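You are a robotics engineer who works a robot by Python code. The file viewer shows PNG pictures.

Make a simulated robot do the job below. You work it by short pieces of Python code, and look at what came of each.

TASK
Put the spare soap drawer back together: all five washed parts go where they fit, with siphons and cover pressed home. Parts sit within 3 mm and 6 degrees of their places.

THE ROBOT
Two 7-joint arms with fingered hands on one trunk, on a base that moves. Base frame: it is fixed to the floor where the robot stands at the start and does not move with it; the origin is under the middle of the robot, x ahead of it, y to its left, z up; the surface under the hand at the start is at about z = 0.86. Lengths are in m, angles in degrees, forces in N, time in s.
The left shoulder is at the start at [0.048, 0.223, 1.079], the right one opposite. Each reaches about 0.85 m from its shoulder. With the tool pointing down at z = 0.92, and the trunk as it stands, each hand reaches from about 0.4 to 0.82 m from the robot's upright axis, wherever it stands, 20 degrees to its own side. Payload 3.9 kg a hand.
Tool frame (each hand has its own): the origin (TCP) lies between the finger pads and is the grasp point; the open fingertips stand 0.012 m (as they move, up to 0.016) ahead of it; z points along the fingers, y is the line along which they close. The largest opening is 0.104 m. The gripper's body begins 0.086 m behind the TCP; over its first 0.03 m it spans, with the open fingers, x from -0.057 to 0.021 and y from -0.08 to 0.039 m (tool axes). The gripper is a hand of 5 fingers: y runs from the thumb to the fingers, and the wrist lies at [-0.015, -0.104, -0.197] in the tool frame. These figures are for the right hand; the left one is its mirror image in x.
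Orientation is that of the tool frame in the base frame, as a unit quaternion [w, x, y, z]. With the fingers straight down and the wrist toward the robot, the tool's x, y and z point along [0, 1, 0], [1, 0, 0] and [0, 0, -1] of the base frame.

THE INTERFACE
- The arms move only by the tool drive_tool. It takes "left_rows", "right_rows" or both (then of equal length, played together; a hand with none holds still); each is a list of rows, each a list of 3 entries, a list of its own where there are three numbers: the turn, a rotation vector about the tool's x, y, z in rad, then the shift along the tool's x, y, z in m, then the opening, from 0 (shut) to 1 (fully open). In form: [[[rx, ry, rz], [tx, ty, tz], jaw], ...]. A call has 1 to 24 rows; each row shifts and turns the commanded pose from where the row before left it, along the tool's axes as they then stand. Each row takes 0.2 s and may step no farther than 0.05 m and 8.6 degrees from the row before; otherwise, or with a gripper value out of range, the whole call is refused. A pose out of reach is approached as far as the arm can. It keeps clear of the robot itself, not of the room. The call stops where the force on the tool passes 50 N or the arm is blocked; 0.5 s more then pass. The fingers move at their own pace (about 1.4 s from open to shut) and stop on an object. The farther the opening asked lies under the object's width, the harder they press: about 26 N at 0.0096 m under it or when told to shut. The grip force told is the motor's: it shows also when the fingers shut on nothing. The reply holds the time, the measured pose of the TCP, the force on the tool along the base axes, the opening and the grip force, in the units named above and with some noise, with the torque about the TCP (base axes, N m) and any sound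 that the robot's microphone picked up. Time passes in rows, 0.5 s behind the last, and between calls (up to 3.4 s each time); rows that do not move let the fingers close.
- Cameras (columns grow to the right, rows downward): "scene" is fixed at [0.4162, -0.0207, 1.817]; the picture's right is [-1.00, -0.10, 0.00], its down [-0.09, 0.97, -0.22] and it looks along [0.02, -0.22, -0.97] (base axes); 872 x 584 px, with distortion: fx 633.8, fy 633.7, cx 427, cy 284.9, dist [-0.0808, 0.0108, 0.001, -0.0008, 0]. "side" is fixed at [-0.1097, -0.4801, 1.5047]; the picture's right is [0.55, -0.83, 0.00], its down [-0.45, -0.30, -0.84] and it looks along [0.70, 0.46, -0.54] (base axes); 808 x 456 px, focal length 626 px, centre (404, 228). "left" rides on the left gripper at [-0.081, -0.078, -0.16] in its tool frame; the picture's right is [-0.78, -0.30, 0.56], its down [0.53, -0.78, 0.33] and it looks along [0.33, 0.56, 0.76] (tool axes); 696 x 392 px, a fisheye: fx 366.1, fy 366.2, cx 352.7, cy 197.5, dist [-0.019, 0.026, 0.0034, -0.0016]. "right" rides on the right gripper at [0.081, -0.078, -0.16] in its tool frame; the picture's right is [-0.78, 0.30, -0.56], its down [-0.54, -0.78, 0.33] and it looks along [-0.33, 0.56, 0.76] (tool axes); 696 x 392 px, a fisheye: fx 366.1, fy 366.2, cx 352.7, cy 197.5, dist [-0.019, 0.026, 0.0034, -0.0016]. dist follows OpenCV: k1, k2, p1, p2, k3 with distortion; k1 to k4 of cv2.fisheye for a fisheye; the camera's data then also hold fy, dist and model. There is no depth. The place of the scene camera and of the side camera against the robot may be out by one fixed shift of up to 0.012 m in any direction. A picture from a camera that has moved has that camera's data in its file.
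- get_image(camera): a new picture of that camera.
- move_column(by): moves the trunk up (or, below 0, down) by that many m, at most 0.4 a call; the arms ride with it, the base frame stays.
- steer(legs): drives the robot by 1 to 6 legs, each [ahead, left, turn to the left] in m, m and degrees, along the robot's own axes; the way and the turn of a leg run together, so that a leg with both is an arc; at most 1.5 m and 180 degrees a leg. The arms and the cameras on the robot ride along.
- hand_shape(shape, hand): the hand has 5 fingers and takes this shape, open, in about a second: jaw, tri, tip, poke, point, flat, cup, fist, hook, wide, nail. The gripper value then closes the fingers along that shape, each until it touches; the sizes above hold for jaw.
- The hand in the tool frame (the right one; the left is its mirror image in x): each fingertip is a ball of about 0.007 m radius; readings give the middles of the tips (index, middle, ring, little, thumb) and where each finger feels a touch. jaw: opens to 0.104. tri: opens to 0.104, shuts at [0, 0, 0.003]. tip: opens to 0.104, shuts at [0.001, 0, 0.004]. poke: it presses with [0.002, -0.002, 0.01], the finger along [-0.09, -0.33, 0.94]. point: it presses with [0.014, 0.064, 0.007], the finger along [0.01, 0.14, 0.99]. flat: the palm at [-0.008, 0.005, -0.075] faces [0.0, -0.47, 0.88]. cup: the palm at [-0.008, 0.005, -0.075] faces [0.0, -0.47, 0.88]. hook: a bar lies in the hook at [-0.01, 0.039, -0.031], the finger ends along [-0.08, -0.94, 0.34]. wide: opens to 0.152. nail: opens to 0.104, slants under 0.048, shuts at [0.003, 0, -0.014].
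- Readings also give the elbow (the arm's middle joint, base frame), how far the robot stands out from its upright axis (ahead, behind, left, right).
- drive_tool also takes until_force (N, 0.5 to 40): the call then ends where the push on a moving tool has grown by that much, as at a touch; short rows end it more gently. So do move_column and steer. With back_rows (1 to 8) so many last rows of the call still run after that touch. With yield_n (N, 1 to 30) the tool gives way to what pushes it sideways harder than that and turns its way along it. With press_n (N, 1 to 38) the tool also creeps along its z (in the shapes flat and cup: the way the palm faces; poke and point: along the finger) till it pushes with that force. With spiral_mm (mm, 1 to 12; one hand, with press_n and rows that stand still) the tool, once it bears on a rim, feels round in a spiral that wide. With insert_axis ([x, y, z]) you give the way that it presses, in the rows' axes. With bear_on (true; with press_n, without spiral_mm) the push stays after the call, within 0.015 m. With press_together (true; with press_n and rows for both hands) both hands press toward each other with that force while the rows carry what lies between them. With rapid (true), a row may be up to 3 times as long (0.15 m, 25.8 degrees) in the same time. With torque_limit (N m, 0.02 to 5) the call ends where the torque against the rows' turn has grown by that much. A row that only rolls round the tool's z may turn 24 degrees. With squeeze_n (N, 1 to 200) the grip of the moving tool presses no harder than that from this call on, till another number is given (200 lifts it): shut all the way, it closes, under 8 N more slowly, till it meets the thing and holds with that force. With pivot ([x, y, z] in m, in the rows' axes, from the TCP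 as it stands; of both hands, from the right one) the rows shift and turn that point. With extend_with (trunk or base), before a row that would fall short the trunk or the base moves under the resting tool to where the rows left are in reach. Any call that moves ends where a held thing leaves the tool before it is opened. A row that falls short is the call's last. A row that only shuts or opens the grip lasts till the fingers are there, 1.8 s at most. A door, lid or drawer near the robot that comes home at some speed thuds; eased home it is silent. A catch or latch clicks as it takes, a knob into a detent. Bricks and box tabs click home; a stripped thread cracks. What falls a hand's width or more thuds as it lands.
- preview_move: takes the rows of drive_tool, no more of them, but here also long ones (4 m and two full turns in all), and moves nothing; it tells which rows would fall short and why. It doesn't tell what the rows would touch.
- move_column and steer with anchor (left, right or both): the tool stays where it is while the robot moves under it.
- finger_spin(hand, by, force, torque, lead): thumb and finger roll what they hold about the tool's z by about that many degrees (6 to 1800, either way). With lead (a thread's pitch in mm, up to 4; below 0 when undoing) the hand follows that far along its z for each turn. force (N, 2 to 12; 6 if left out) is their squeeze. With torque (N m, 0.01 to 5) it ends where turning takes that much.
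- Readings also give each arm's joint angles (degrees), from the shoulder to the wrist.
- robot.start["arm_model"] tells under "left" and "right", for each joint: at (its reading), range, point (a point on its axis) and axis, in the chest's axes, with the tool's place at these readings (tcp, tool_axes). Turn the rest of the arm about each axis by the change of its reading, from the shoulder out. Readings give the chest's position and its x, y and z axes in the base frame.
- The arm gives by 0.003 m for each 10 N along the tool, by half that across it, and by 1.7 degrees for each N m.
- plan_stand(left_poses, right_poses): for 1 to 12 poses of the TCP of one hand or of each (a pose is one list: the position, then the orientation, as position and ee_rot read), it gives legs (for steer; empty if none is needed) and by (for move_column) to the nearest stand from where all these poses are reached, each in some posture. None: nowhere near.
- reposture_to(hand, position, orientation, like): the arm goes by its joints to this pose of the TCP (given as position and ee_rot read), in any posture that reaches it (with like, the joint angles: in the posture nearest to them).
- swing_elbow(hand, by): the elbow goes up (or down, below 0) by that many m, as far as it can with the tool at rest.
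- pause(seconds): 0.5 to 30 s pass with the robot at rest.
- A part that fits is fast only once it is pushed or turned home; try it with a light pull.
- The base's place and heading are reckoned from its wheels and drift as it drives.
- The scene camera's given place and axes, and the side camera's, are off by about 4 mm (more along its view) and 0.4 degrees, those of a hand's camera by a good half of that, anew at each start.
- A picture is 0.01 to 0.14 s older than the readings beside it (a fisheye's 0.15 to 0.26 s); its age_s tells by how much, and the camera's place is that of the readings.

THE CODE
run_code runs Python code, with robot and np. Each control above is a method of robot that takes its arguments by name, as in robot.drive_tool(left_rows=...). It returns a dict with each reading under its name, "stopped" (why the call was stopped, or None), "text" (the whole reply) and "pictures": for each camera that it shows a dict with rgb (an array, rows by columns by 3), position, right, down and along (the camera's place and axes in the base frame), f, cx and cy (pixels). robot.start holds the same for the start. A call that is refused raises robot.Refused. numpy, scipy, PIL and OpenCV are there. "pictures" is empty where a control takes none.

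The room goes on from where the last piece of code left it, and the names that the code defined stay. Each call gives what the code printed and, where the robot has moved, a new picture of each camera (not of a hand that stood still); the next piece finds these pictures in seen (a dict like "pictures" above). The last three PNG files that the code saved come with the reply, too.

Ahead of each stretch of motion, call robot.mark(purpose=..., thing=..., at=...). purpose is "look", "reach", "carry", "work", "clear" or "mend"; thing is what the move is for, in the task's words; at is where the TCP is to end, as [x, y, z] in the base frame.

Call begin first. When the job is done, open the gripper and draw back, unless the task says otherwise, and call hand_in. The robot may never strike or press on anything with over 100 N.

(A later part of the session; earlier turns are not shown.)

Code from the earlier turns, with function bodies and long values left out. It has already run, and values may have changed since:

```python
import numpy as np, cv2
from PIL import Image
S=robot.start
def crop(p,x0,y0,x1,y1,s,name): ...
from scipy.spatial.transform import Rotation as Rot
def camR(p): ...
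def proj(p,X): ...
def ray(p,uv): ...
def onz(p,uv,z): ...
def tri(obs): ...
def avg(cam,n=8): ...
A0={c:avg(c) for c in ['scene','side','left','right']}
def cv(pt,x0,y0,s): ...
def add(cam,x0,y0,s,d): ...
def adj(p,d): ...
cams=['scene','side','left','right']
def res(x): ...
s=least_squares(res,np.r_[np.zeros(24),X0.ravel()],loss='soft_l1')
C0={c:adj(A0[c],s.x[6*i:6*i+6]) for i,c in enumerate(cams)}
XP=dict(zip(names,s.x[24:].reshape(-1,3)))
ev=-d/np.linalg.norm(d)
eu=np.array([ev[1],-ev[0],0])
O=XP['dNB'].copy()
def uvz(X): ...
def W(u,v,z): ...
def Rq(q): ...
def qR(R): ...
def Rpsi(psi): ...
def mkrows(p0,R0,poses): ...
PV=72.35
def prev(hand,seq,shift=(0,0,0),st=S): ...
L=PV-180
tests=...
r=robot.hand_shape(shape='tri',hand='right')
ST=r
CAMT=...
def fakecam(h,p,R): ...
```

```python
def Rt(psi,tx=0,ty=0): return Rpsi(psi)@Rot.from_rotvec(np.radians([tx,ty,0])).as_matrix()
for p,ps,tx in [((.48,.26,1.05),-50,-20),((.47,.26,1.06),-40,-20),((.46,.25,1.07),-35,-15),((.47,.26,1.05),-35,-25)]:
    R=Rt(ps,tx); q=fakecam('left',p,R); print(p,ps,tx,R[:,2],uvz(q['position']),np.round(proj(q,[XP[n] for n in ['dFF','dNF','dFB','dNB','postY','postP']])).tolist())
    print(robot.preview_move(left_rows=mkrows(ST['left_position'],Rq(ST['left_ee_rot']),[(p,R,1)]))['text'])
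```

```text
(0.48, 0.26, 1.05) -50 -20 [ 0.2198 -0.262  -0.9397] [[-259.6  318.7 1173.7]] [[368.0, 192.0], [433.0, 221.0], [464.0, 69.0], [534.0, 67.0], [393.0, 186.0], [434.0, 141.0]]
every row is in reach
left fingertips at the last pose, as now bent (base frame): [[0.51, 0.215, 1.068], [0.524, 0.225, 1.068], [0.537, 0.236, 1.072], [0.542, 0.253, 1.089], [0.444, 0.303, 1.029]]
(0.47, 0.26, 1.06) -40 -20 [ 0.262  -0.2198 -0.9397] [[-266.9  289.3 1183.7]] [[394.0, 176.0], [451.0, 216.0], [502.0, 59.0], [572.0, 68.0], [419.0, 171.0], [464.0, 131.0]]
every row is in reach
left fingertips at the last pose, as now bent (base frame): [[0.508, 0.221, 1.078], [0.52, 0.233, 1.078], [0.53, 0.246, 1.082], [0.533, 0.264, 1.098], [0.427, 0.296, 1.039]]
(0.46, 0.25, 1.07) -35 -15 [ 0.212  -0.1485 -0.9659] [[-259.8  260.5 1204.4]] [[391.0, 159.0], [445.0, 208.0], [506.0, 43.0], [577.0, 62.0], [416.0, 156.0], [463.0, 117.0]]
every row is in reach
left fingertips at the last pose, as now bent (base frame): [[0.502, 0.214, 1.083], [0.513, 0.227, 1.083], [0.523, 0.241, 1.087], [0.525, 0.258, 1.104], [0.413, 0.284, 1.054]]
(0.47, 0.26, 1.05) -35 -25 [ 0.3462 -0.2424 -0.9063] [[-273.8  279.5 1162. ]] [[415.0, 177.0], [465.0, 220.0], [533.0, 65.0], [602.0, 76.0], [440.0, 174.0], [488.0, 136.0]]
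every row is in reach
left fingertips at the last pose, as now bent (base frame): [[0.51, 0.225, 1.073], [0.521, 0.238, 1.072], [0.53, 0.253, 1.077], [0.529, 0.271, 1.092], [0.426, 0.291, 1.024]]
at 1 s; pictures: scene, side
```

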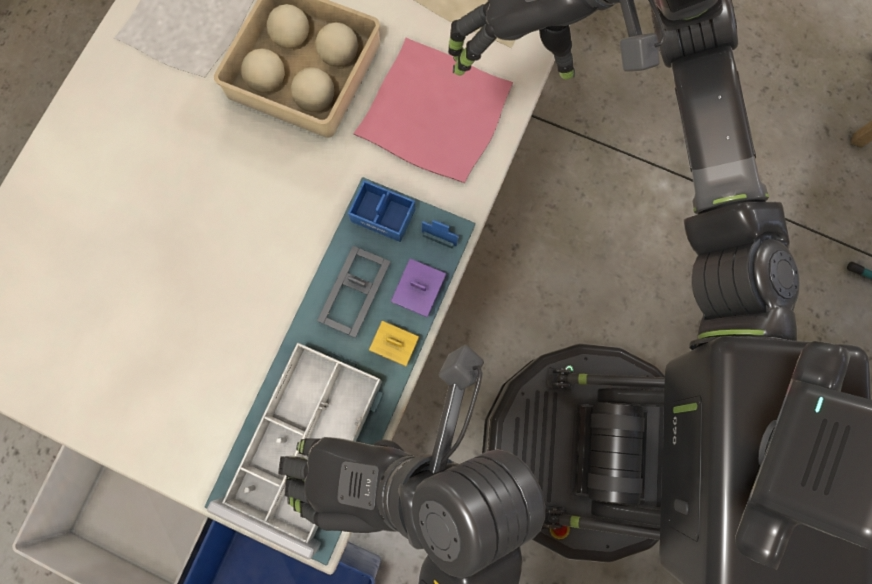

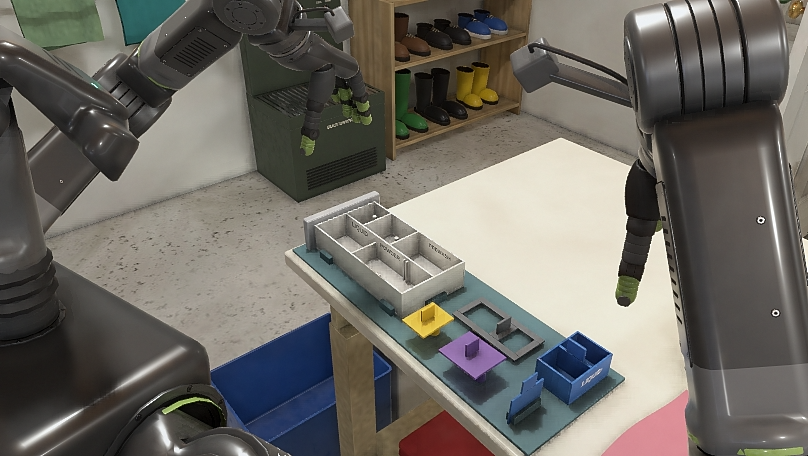

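```python
from scipy.interpolate import PchipInterpolator
from scipy.spatial.transform import Slerp
def pose(h,st=None):
    st=st or ST; return np.array(st[h+'_position'],float),Rq(st[h+'_ee_rot'])
def ease(n,a=.25):
    t=(np.arange(n)+.5)/n; v=np.minimum(1,np.minimum(t,1-t)/a+.15); return np.cumsum(v)/v.sum()
def bez(P,s):
    P=[np.array(x,float) for x in P]
    while len(P)>1: P=[(1-s)*a+s*b for a,b in zip(P[:-1],P[1:])]
    return P[0]
def curve(ctrl,R0,R1,j0,j1,n,rs=(0,1),js=(0,.8),rv=None):
    ss=np.linspace(0,1,200); pts=np.array([bez(ctrl,s) for s in ss]); L=np.r_[0,np.cumsum(np.linalg.norm(np.diff(pts,axis=0),axis=1))]
    L=L/max(L[-1],1e-9) if L[-1]>1e-9 else ss
    if rv is None: rv=Rot.from_matrix(R0.T@R1).as_rotvec()
    out=[]
    for e in ease(n):
        p=np.array([np.interp(e,L,pts[:,k]) for k in range(3)])
        f=np.clip((e-rs[0])/(rs[1]-rs[0]),0,1); g=np.clip((e-js[0])/(js[1]-js[0]),0,1)
        out.append((p,R0@Rot.from_rotvec(rv*f).as_matrix(),j0+(j1-j0)*g))
    return out
def chk(rows): return max(np.linalg.norm(r[1]) for r in rows),max(np.degrees(np.linalg.norm(r[0])) for r in rows)
def show(r,h='right'):
    print('t',r['time_s'],'stopped',r['stopped'])
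    p,R=pose(h,r); print(h,'uvz',uvz(p)[0],'psi %.2f'%np.degrees(np.arctan2(R[1,1],R[0,1])),'z axis',R[:,2],'F',r[h+'_ft_force'],'T',r[h+'_ft_torque'],'w',r[h+'_width'],'grip',r[h+'_finger_force'])
    print(' tips',r[h+'_fingertips'],'\n joints',r[h+'_joint angles'],'chest',r['chest position'],'base',r['robot x, y, heading'])
    known=('time_s','left_','right_','trunk','robot x','stands','chest')
    for l in r['text'].split('\n'):
        if not l.startswith(known) or 'touch' in l or 'mean' in l: print(' >',l)
pl,Rl=pose('left'); pr,Rr=pose('right')
PL=np.array([.47,.26,1.06]); RL=Rt(-40,-20)
tgt=W(102.3,-236.4,965)
n=11
lrows=mkrows(pl,Rl,curve([pl,PL],Rl,RL,1,1,n))
rrows=mkrows(pr,Rr,curve([pr,tgt+[0,0,.12],tgt],Rr,Rpsi(PV-90),1,.3,n))
print(chk(lrows),chk(rrows)); print(robot.preview_move(left_rows=lrows,right_rows=rrows)['text'])
robot.mark(purpose='reach',thing='liquid cup',at=W(102.3,-236.4,924).tolist())
ST=robot.drive_tool(left_rows=lrows,right_rows=rrows); show(ST); show(ST,'left')
```

```text
(np.float64(0.028375208958308855), np.float64(4.937291079297068)) (np.float64(0.032934533649095675), np.float64(1.949460261818771))
every row is in reach
left fingertips at the last pose, as now bent (base frame): [[0.508, 0.221, 1.078], [0.52, 0.233, 1.078], [0.53, 0.247, 1.082], [0.533, 0.264, 1.099], [0.427, 0.297, 1.039]]
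right fingertips at the last pose, as now bent (base frame): [[0.57, -0.34, 0.963], [0.566, -0.357, 0.962], [0.497, -0.352, 1.017], [0.492, -0.363, 1.021], [0.456, -0.313, 0.964]]
t 4.3 stopped None
right uvz [ 101.7 -233.5  964.9] psi -17.66 z axis [-0.002 -0.004 -1.   ] F [-0.6, 0.2, -0.7] T [0.0, -0.04, 0.01] w 0.0316 grip 0.0
 tips [[0.0085, 0.0221, 0.0047], [-0.0098, 0.0225, 0.0037], [-0.0252, -0.0071, -0.0549], [-0.0362, -0.0082, -0.062], [-0.0003, -0.0236, 0.0029]] 
 joints [98.5, 66.5, -74.8, 113.5, 63.5, -87.8, 61.7] chest [0.0089, 0.0001, 1.0822] base [-0.0008, 0.0001, -0.1]
 > left joints allow a turn about the tool's z of: [170.0, -160.0]
 > right joints allow a turn about the tool's z of: [140.0, -200.0]
t 4.3 stopped None
left uvz [-118.9  317.2 1060.7] psi -39.92 z axis [ 0.2648 -0.2176 -0.9394] F [-0.8, 0.6, 1.0] T [0.02, -0.03, -0.02] w 0.1035 grip 0.2
 tips [[-0.006, 0.0575, 0.0029], [0.0111, 0.0584, 0.0041], [0.0286, 0.0604, -0.0005], [0.0429, 0.0565, -0.0191], [-0.0003, -0.0583, 0.002]] 
 joints [83.8, 77.3, -47.8, 116.8, 99.7, -59.9, 1.2] chest [0.0089, 0.0001, 1.0822] base [-0.0008, 0.0001, -0.1]
 > left joints allow a turn about the tool's z of: [170.0, -160.0]
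 > right joints allow a turn about the tool's z of: [140.0, -200.0]
at 4 s; pictures: scene, right, left, side
```

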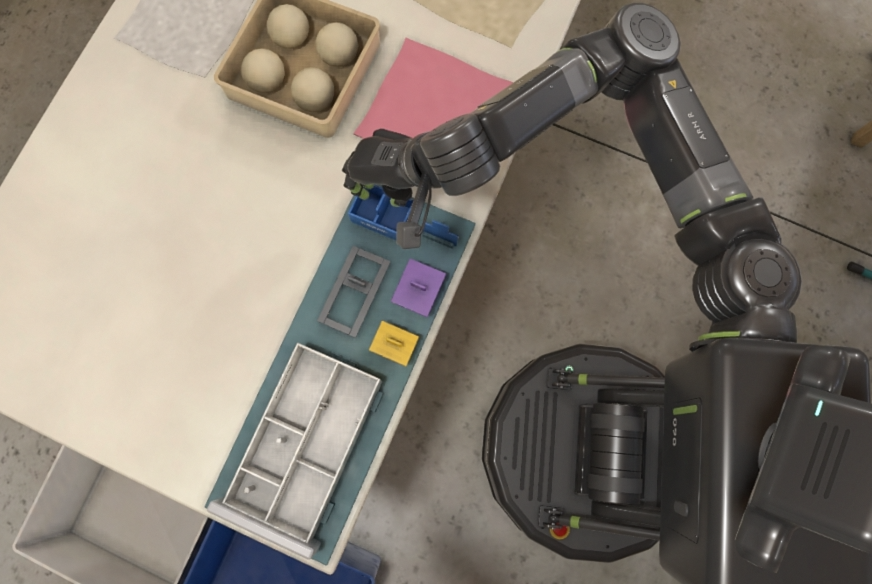

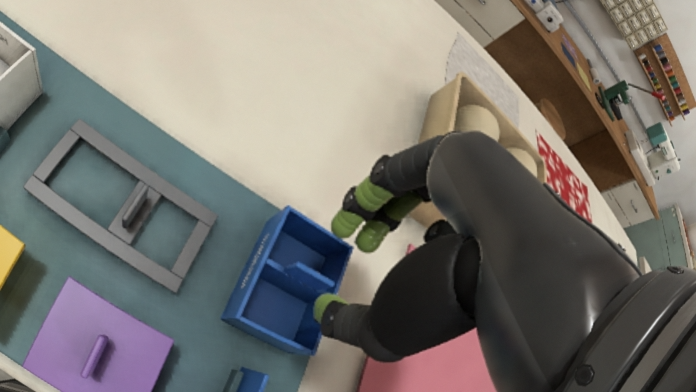

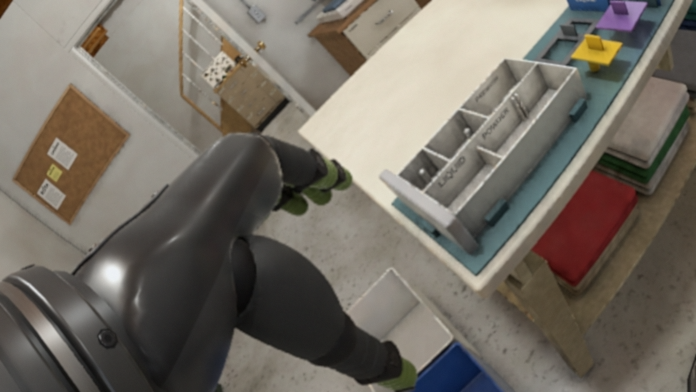

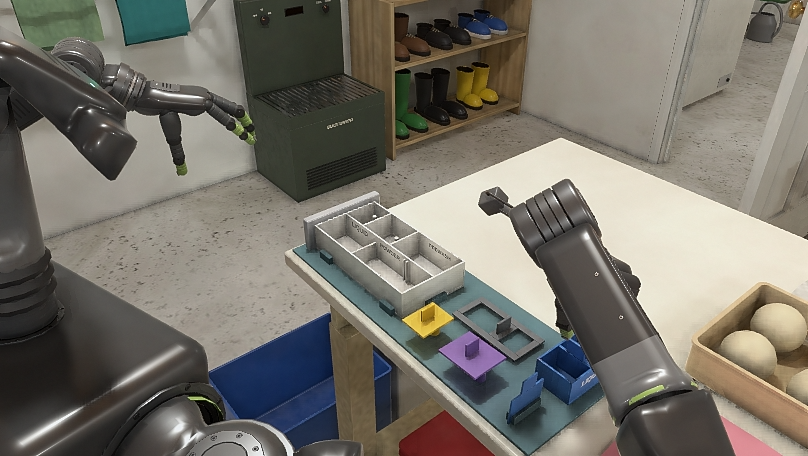

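```python
A1={c:avg(c,6) for c in ['scene','left','right']}
print(A1['right']['position'],A1['right']['along'])
crop(A1['right'],200,180,400,392,7,'a.png')
crop(A1['right'],0,100,230,392,5,'b.png')
crop(A1['left'],370,0,660,280,5,'c.png')
```

```text
[ 0.4625 -0.2287  1.1245] [ 0.4265 -0.4879 -0.7615]
at 4 s; pictures: a.png, b.png, c.png
```

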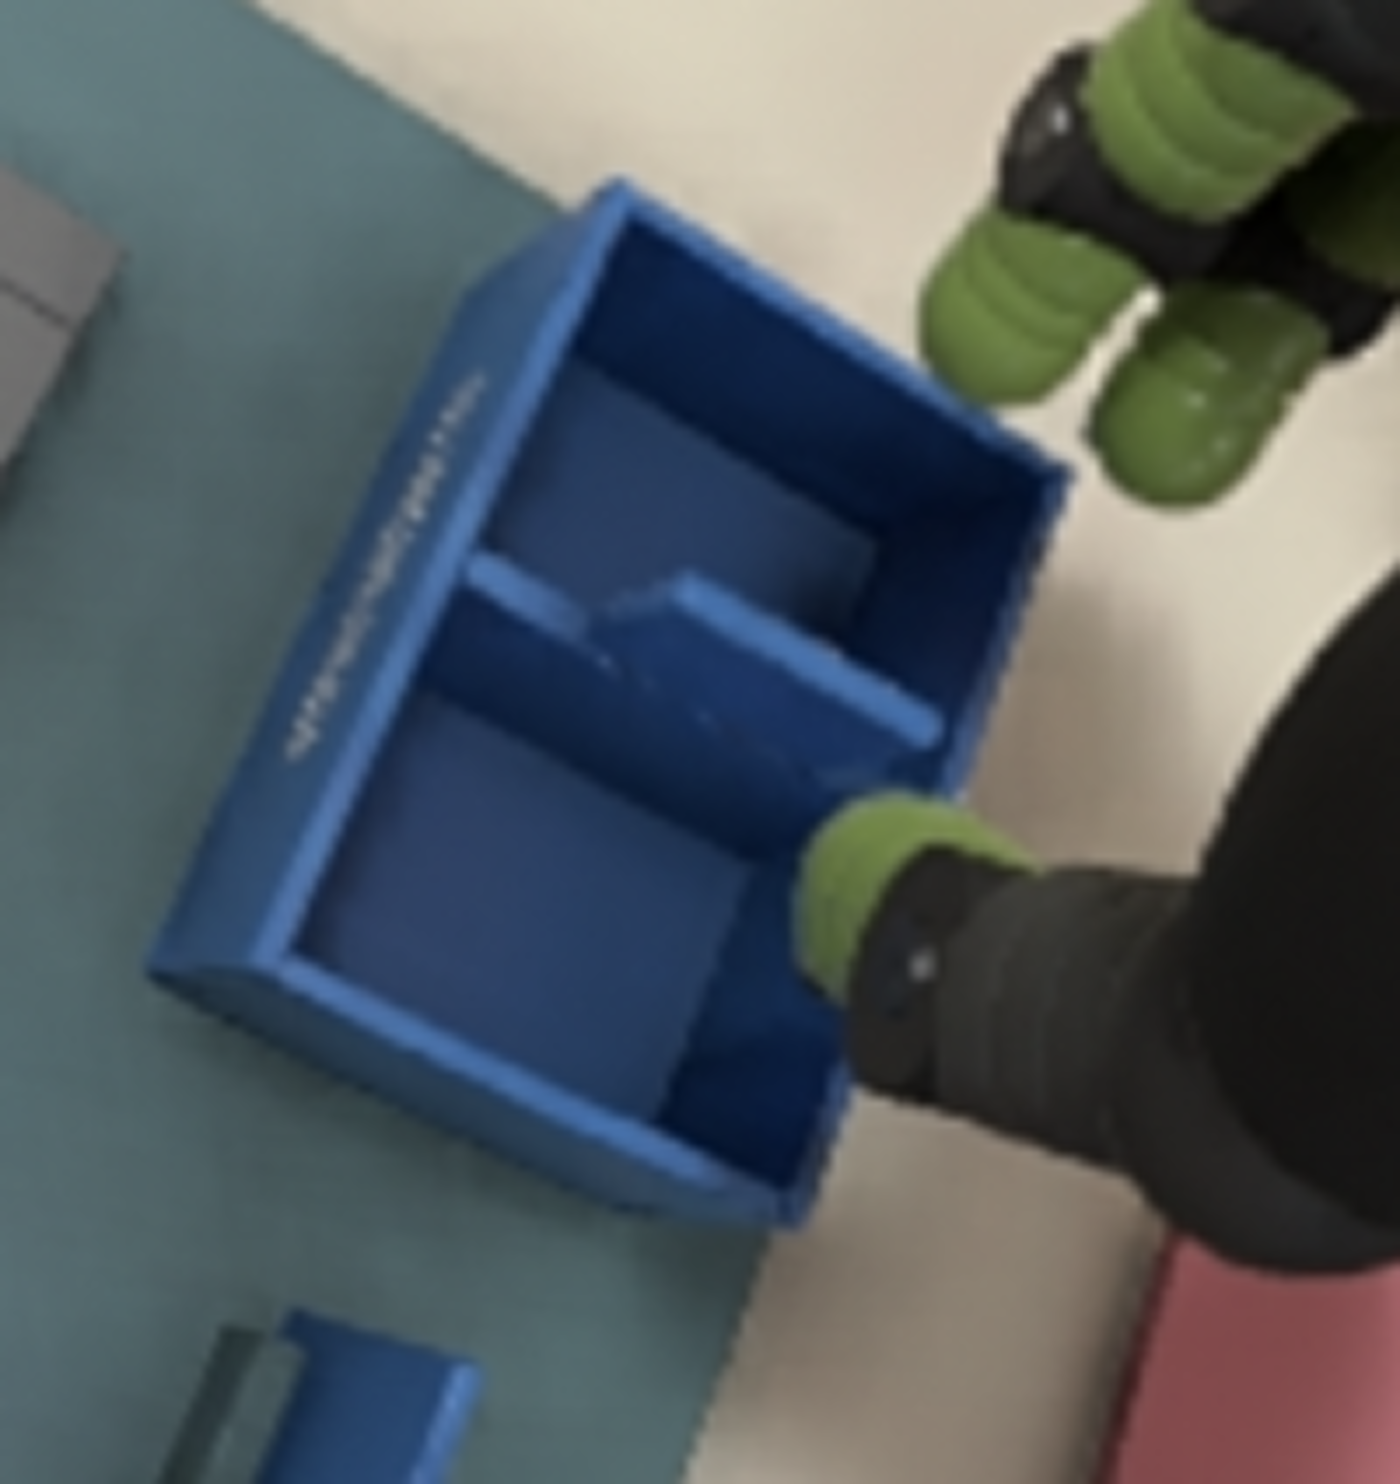

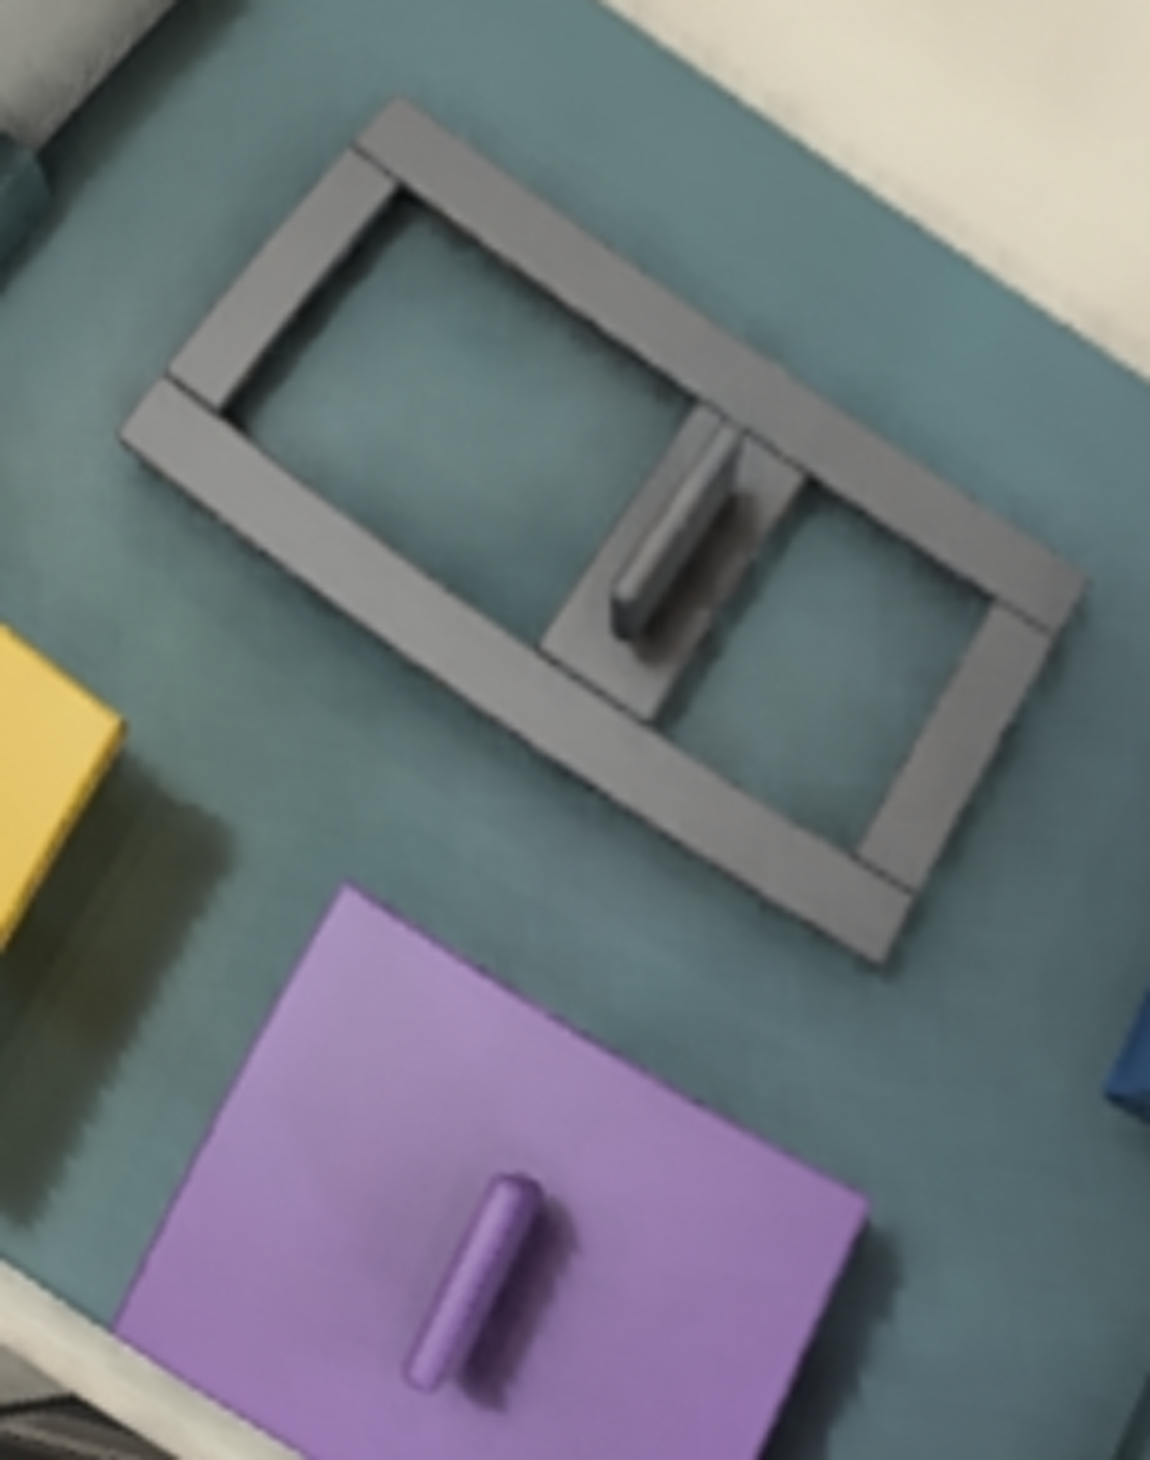

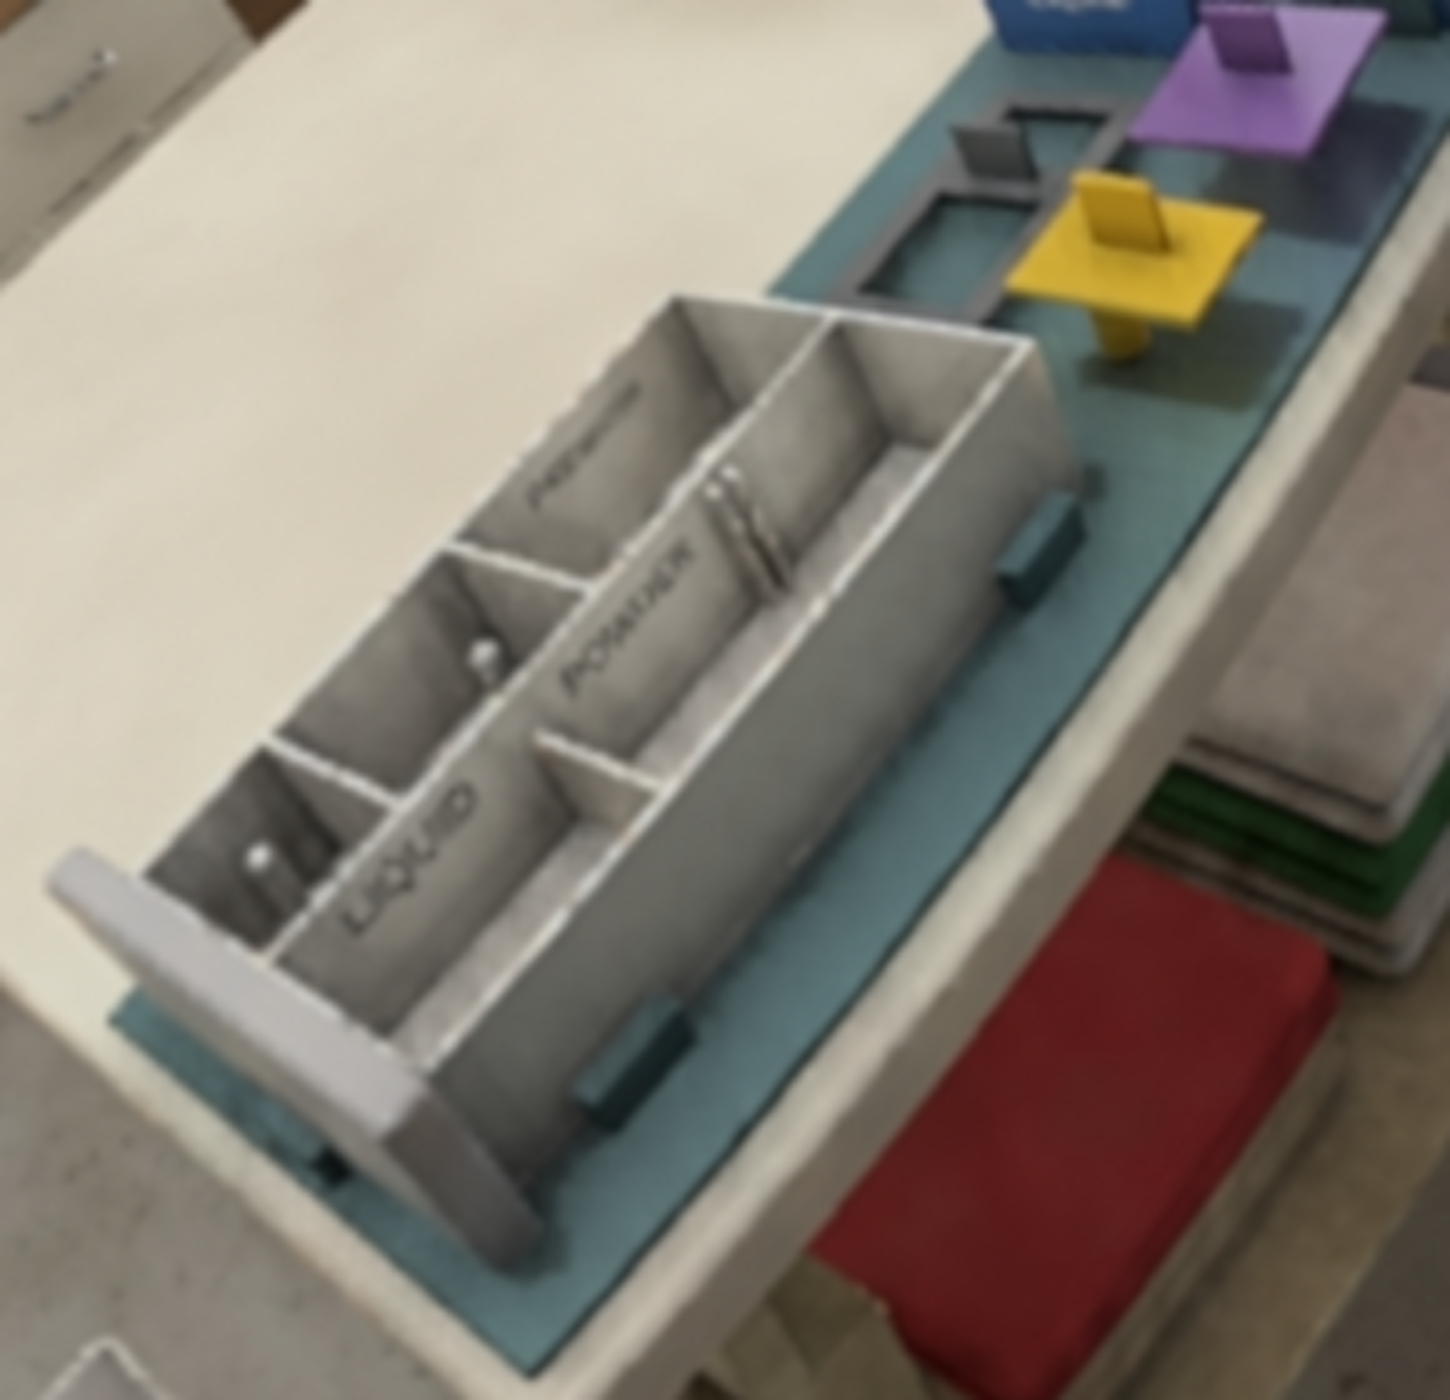

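```python
from scipy.special import erf
from scipy.ndimage import map_coordinates
B2W=np.c_[eu,ev,[0,0,1.]]
PAR=dict(d_w=125.,d_l=237.5,d_m=62.5,d_pw=111.3,d_py=186.8,d_x=147.5,d_xz=-14.,d_t=2.5,d_s=65.5,d_gap=5.,d_rz=-4.,d_ru=4.,
 y_w=57.6,y_l=46.3,p_w=57.6,p_l=69.3,s_t=2.5,s_tw=24.,s_th=21.,s_tt=4.,
 c_w=62.,c_l=127.,c_b=9.,c_x=-12.,c_xw=15.,c_t=2.,c_tw=28.,c_th=21.,
 b_w=85.5,b_l=57.,b_h=43.,b_t=2.6,b_tw=28.,b_th=22.,b_tt=3.,
 v_w=58.7,v_h=46.,v_t=3.,v_tw=27.,v_th=22.)
def boxes(o,P):
    g=lambda k:P[k]
    if o=='d':
        t=g('d_t')/2; w=g('d_w'); l=g('d_l'); m=g('d_m'); H=-52
        b=[(-t,t,-t,l+t,H,0),(w-t,w+t,-t,l+t,H,0),(m-t,m+t,t,l-t,H,0),(t,w-t,-t,t,H,0),(t,w-t,l-t,l+t,H,0),
           (m+t,w-t,g('d_pw')-t,g('d_pw')+t,H,0),(m+t,w-t,g('d_py')-t,g('d_py')+t,H,0),(t,m-t,g('d_x')-t,g('d_x')+t,H,g('d_xz'))]
        s=g('d_s'); h=g('d_gap')/2; ru=g('d_ru')
        for (a,c) in [(t,t+ru),(m-t-ru,m-t)]:
            b+=[(a,c,s-h-2.5,s-h,H,g('d_rz')),(a,c,s+h,s+h+2.5,H,g('d_rz'))]
        b+=[(t,w-t,t,l-t,H,H+3),(-8,w+8,l+t,l+t+14,H,12),(91,97.5,130,136.5,H,-11),(103,109.5,209,215.5,H,-11)]
        use=[1]*8+[1]*4+[0]*4
    elif o in 'yp':
        w=g(o+'_w')/2; l=g(o+'_l')/2; tw=g('s_tw')/2; tt=g('s_tt')/2; ou,ov=(12,0) if o=='y' else (0,-16)
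        b=[(-w,w,-l,l,-g('s_t'),0),(-tw,tw,-tt,tt,0,g('s_th')),(ou-7,ou+7,ov-7,ov+7,-38,-g('s_t'))]; use=[1,1,0]
    elif o=='c':
        w=g('c_w')/2; l=g('c_l')/2; bb=g('c_b'); t=-g('c_t'); x=g('c_x'); xw=g('c_xw')/2; tw=g('c_tw')/2
        b=[(-w,-w+bb,-l,l,t,0),(w-bb,w,-l,l,t,0),(-w+bb,w-bb,-l,-l+bb,t,0),(-w+bb,w-bb,l-bb,l,t,0),(-w+bb,w-bb,x-xw,x+xw,t,0),(-tw,tw,x-1.5,x+1.5,0,g('c_th'))]; use=[1]*6
    elif o=='b':
        w=g('b_w')/2; l=g('b_l')/2; t=g('b_t'); H=-g('b_h'); tt=g('b_tt')/2; tw=g('b_tw')/2
        b=[(-w,w,-l,-l+t,H,0),(-w,w,l-t,l,H,0),(-w,-w+t,-l+t,l-t,H,0),(w-t,w,-l+t,l-t,H,0),(-tt,tt,-l+t,l-t,H,0),(-tt,tt,-tw,tw,0,g('b_th')),(-w+t,w-t,-l+t,l-t,H,H+2.5)]; use=[1]*6+[0]
    elif o=='v':
        w=g('v_w')/2; t=g('v_t')/2; tw=g('v_tw')/2
        b=[(-w,w,-t,t,-g('v_h'),0),(-tw,tw,-t,t,0,g('v_th'))]; use=[1,1]
    return np.array(b,float),use
# pose: u,v,z (mm), rotvec (deg) in the drawer-aligned frame
POSE0=dict(d=[0,0,918.3,0,0,0],y=[2,-56.5,906,0,0,0],p=[2.4,-145.7,906,0,0,0],c=[92.5,-108.4,876.7,0,0,0],b=[102,-236.5,909,0,0,0],v=[7,-238.5,913,0,0,0])
def T(ps): return B2W@Rot.from_rotvec(np.radians(ps[3:])).as_matrix(), W(*ps[:3])
EDG=[(ax,a,b) for ax in range(3) for a in (0,1) for b in (0,1)]
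def ept(bx,bi,ax,a,b,f):
    n=len(bi); X=np.zeros((n,3)); r=np.arange(n); a1=(ax+1)%3; a2=(ax+2)%3
    X[r,ax]=bx[bi,2*ax]*(1-f)+bx[bi,2*ax+1]*f; X[r,a1]=bx[bi,2*a1+a]; X[r,a2]=bx[bi,2*a2+b]; return X
def cast(cp,D,objs,P):
    best=np.full(len(D),np.inf); fid=np.zeros(len(D),np.int64)
    for k,(o,ps) in enumerate(objs.items()):
        R,t=T(ps); oc=(cp-t)@R*1000; d=D@R; inv=1/np.where(np.abs(d)<1e-9,1e-9,d)
        for bx in boxes(o,P)[0]:
            t1=(bx[0::2]-oc)*inv; t2=(bx[1::2]-oc)*inv; lo=np.minimum(t1,t2); tn=lo.max(1); tf=np.maximum(t1,t2).min(1)
            h=(tn<tf)&(tn>0)&(tn<best)
            if h.any():
                ax=lo[h].argmax(1); side=(d[h,ax]<0).astype(int); best[h]=tn[h]
                fid[h]=(k+1)*10**7+ax*10**6+np.round((bx[2*ax+side]+300)*10).astype(int)
    return best,fid
SIG={'scene':.75,'side':.5,'left':1.05,'right':.8}
def samples(p,objs,P,which,step=4.):
    out={}
    for o in which:
        bx,use=boxes(o,P); R,t=T(objs[o]); L=[]
        for i in range(len(bx)):
            if not use[i]: continue
            for ax,a,b in EDG:
                if o=='d' and (ax==2 or (ax==0 and b==0) or (ax==1 and a==0)): continue
                e=ept(bx,np.array([i,i]),np.array([ax,ax]),np.array([a,a]),np.array([b,b]),np.array([0,1.]))
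                uv=proj(p,e/1000@R.T+t); ln=np.linalg.norm(uv[1]-uv[0]); n=int(min((ln-3)/step,60))
                for f in (np.arange(max(n,0))+.5)/max(n,1): L.append((i,ax,a,b,(1.5+f*(ln-3))/ln))
        if not L: continue
        L=np.array(L); I=L[:,:4].astype(int); f=L[:,4]
        X=ept(bx,*I.T,f)/1000@R.T+t; X2=ept(bx,*I.T,f+.01)/1000@R.T+t
        uv=proj(p,X); tg=proj(p,X2)-uv; tg/=np.linalg.norm(tg,axis=1,keepdims=True); nr=np.c_[-tg[:,1],tg[:,0]]
        D=X-p['position']; dist=np.linalg.norm(D,axis=1); dep,_=cast(p['position'],D/dist[:,None],objs,P)
        H,Wd=p['rgb'].shape[:2]
        ok=(dep>dist*1000-.6)&(uv[:,0]>6)&(uv[:,0]<Wd-7)&(uv[:,1]>6)&(uv[:,1]<H-7)&(D@p['along']>0)
        out[o]=(I[ok],f[ok],uv[ok],nr[ok],tg[ok])
    return out
def measure(p,cam,objs,P,which,rng=2.,mask=None,step=4.):
    im=p['rgb'].astype(float); sg=SIG[cam]; res={}
    hw=3.0; tt=np.arange(-hw-2,hw+2.01,.125); dl=np.arange(-rng,rng+.01,.125); ts=np.arange(-hw,hw+.01,.5); tsm=np.arange(-hw-rng,hw+rng+.01,.125)
    for o,(I,f,uv,nr,tg) in samples(p,objs,P,which,step).items():
        if not len(f): continue
        q=uv[:,None]+nr[:,None]*tt[None,:,None]; _,fid=cast(p['position'],ray(p,q.reshape(-1,2)),objs,P); fid=fid.reshape(len(f),-1)
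        q=uv[:,None]+nr[:,None]*tsm[None,:,None]
        prof=sum(np.stack([map_coordinates(im[...,c],[q[...,1]+s*tg[:,1:2],q[...,0]+s*tg[:,0:1]],order=1,mode='nearest') for c in range(3)],-1) for s in (-1.3,0,1.3))/3
        idx=np.round((ts[None]+dl[:,None]-tsm[0])/.125).astype(int)
        keep=[];M=[];Wt=[]
        for k in range(len(f)):
            if mask is not None and mask[int(uv[k,1]),int(uv[k,0])]: continue
            bd=tt[:-1][fid[k,1:]!=fid[k,:-1]]+.0625
            if not len(bd) or np.abs(bd).min()>.25 or len(bd)>4: continue
            bd=bd[np.abs(bd)<hw+1.2]
            A=.5*erf((ts[:,None]-bd[None])/(sg*2**.5)); A=A-A.mean(0)
            Y=prof[k][idx]; Y=Y-Y.mean(1,keepdims=True)
            Hm=A@np.linalg.solve(A.T@A+.02*np.eye(len(bd)),A.T)
            E=((Y-np.einsum('ij,djc->dic',Hm,Y))**2).sum((1,2)); V=(Y**2).sum((1,2))
            sc=(E+150)/(V+150); j=sc.argmin()
            if j==0 or j==len(dl)-1 or sc[j]>.2: continue
            den=sc[j-1]-2*sc[j]+sc[j+1]; d=dl[j]+(.125*.5*(sc[j-1]-sc[j+1])/den if den>0 else 0)
            keep.append(k); M.append(uv[k]+d*nr[k]); Wt.append(1/len(bd)**.5)
        if keep: res[o]=(I[keep],f[keep],np.array(M),nr[keep],np.array(Wt))
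    return res
def camfix(p,cam,d,e=np.zeros(6)):
    d=np.array(d,float)*np.r_[[1e-3]*3,[np.pi/180]*3]; e=np.array(e,float)*np.r_[[1e-3]*3,[np.pi/180]*3]
    if cam in('left','right'): R=camR(p); d=np.r_[d[:3]@R,d[3:]@R]
    return adj(p,d+e)
def overlay(p,objs,P,box,s,name,which=None,meas=None):
    x0,y0,x1,y1=box; c=cv2.resize(np.ascontiguousarray(p['rgb'][y0:y1,x0:x1]),None,fx=s,fy=s,interpolation=cv2.INTER_CUBIC)
    for o,(I,f,uv,nr,tg) in samples(p,objs,P,which or list(objs),1.2).items():
        for q in uv: cv2.circle(c,(int(round((q[0]-x0+.5)*s-.5)),int(round((q[1]-y0+.5)*s-.5))),1,(255,0,0),-1)
    for o,m in (meas or {}).items():
        for q in m[2]: cv2.circle(c,(int(round((q[0]-x0+.5)*s-.5)),int(round((q[1]-y0+.5)*s-.5))),2,(0,255,0),-1)
    Image.fromarray(c).save(name)
def handmask(p,extra=()):
    im=p['rgb'].astype(int); r,g,b=im[...,0],im[...,1],im[...,2]
    green=(g>b+25)&(g>r+8); dark=(im.max(2)<75)&(im.max(2)-im.min(2)<14)
    m=cv2.morphologyEx((green|dark).astype(np.uint8),cv2.MORPH_OPEN,np.ones((5,5),np.uint8))
    for poly in extra: cv2.fillPoly(m,[np.array(poly,np.int32)],1)
    return cv2.dilate(m,np.ones((9,9),np.uint8))>0
CAL={}
for i,c in enumerate(cams):
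    d=s.x[6*i:6*i+6].copy()
    if c in('left','right'): R=camR(A0[c]); d=np.r_[R@d[:3],R@d[3:]]
    CAL[c]=np.r_[d[:3]*1000,np.degrees(d[3:])]
overlay(camfix(A1['right'],'right',CAL['right']),POSE0,PAR,(0,100,400,392),4,'a.png')
overlay(camfix(A1['left'],'left',CAL['left']),POSE0,PAR,(370,0,660,280),5,'b.png')
```

```text
at 4 s; pictures: a.png, b.png
```

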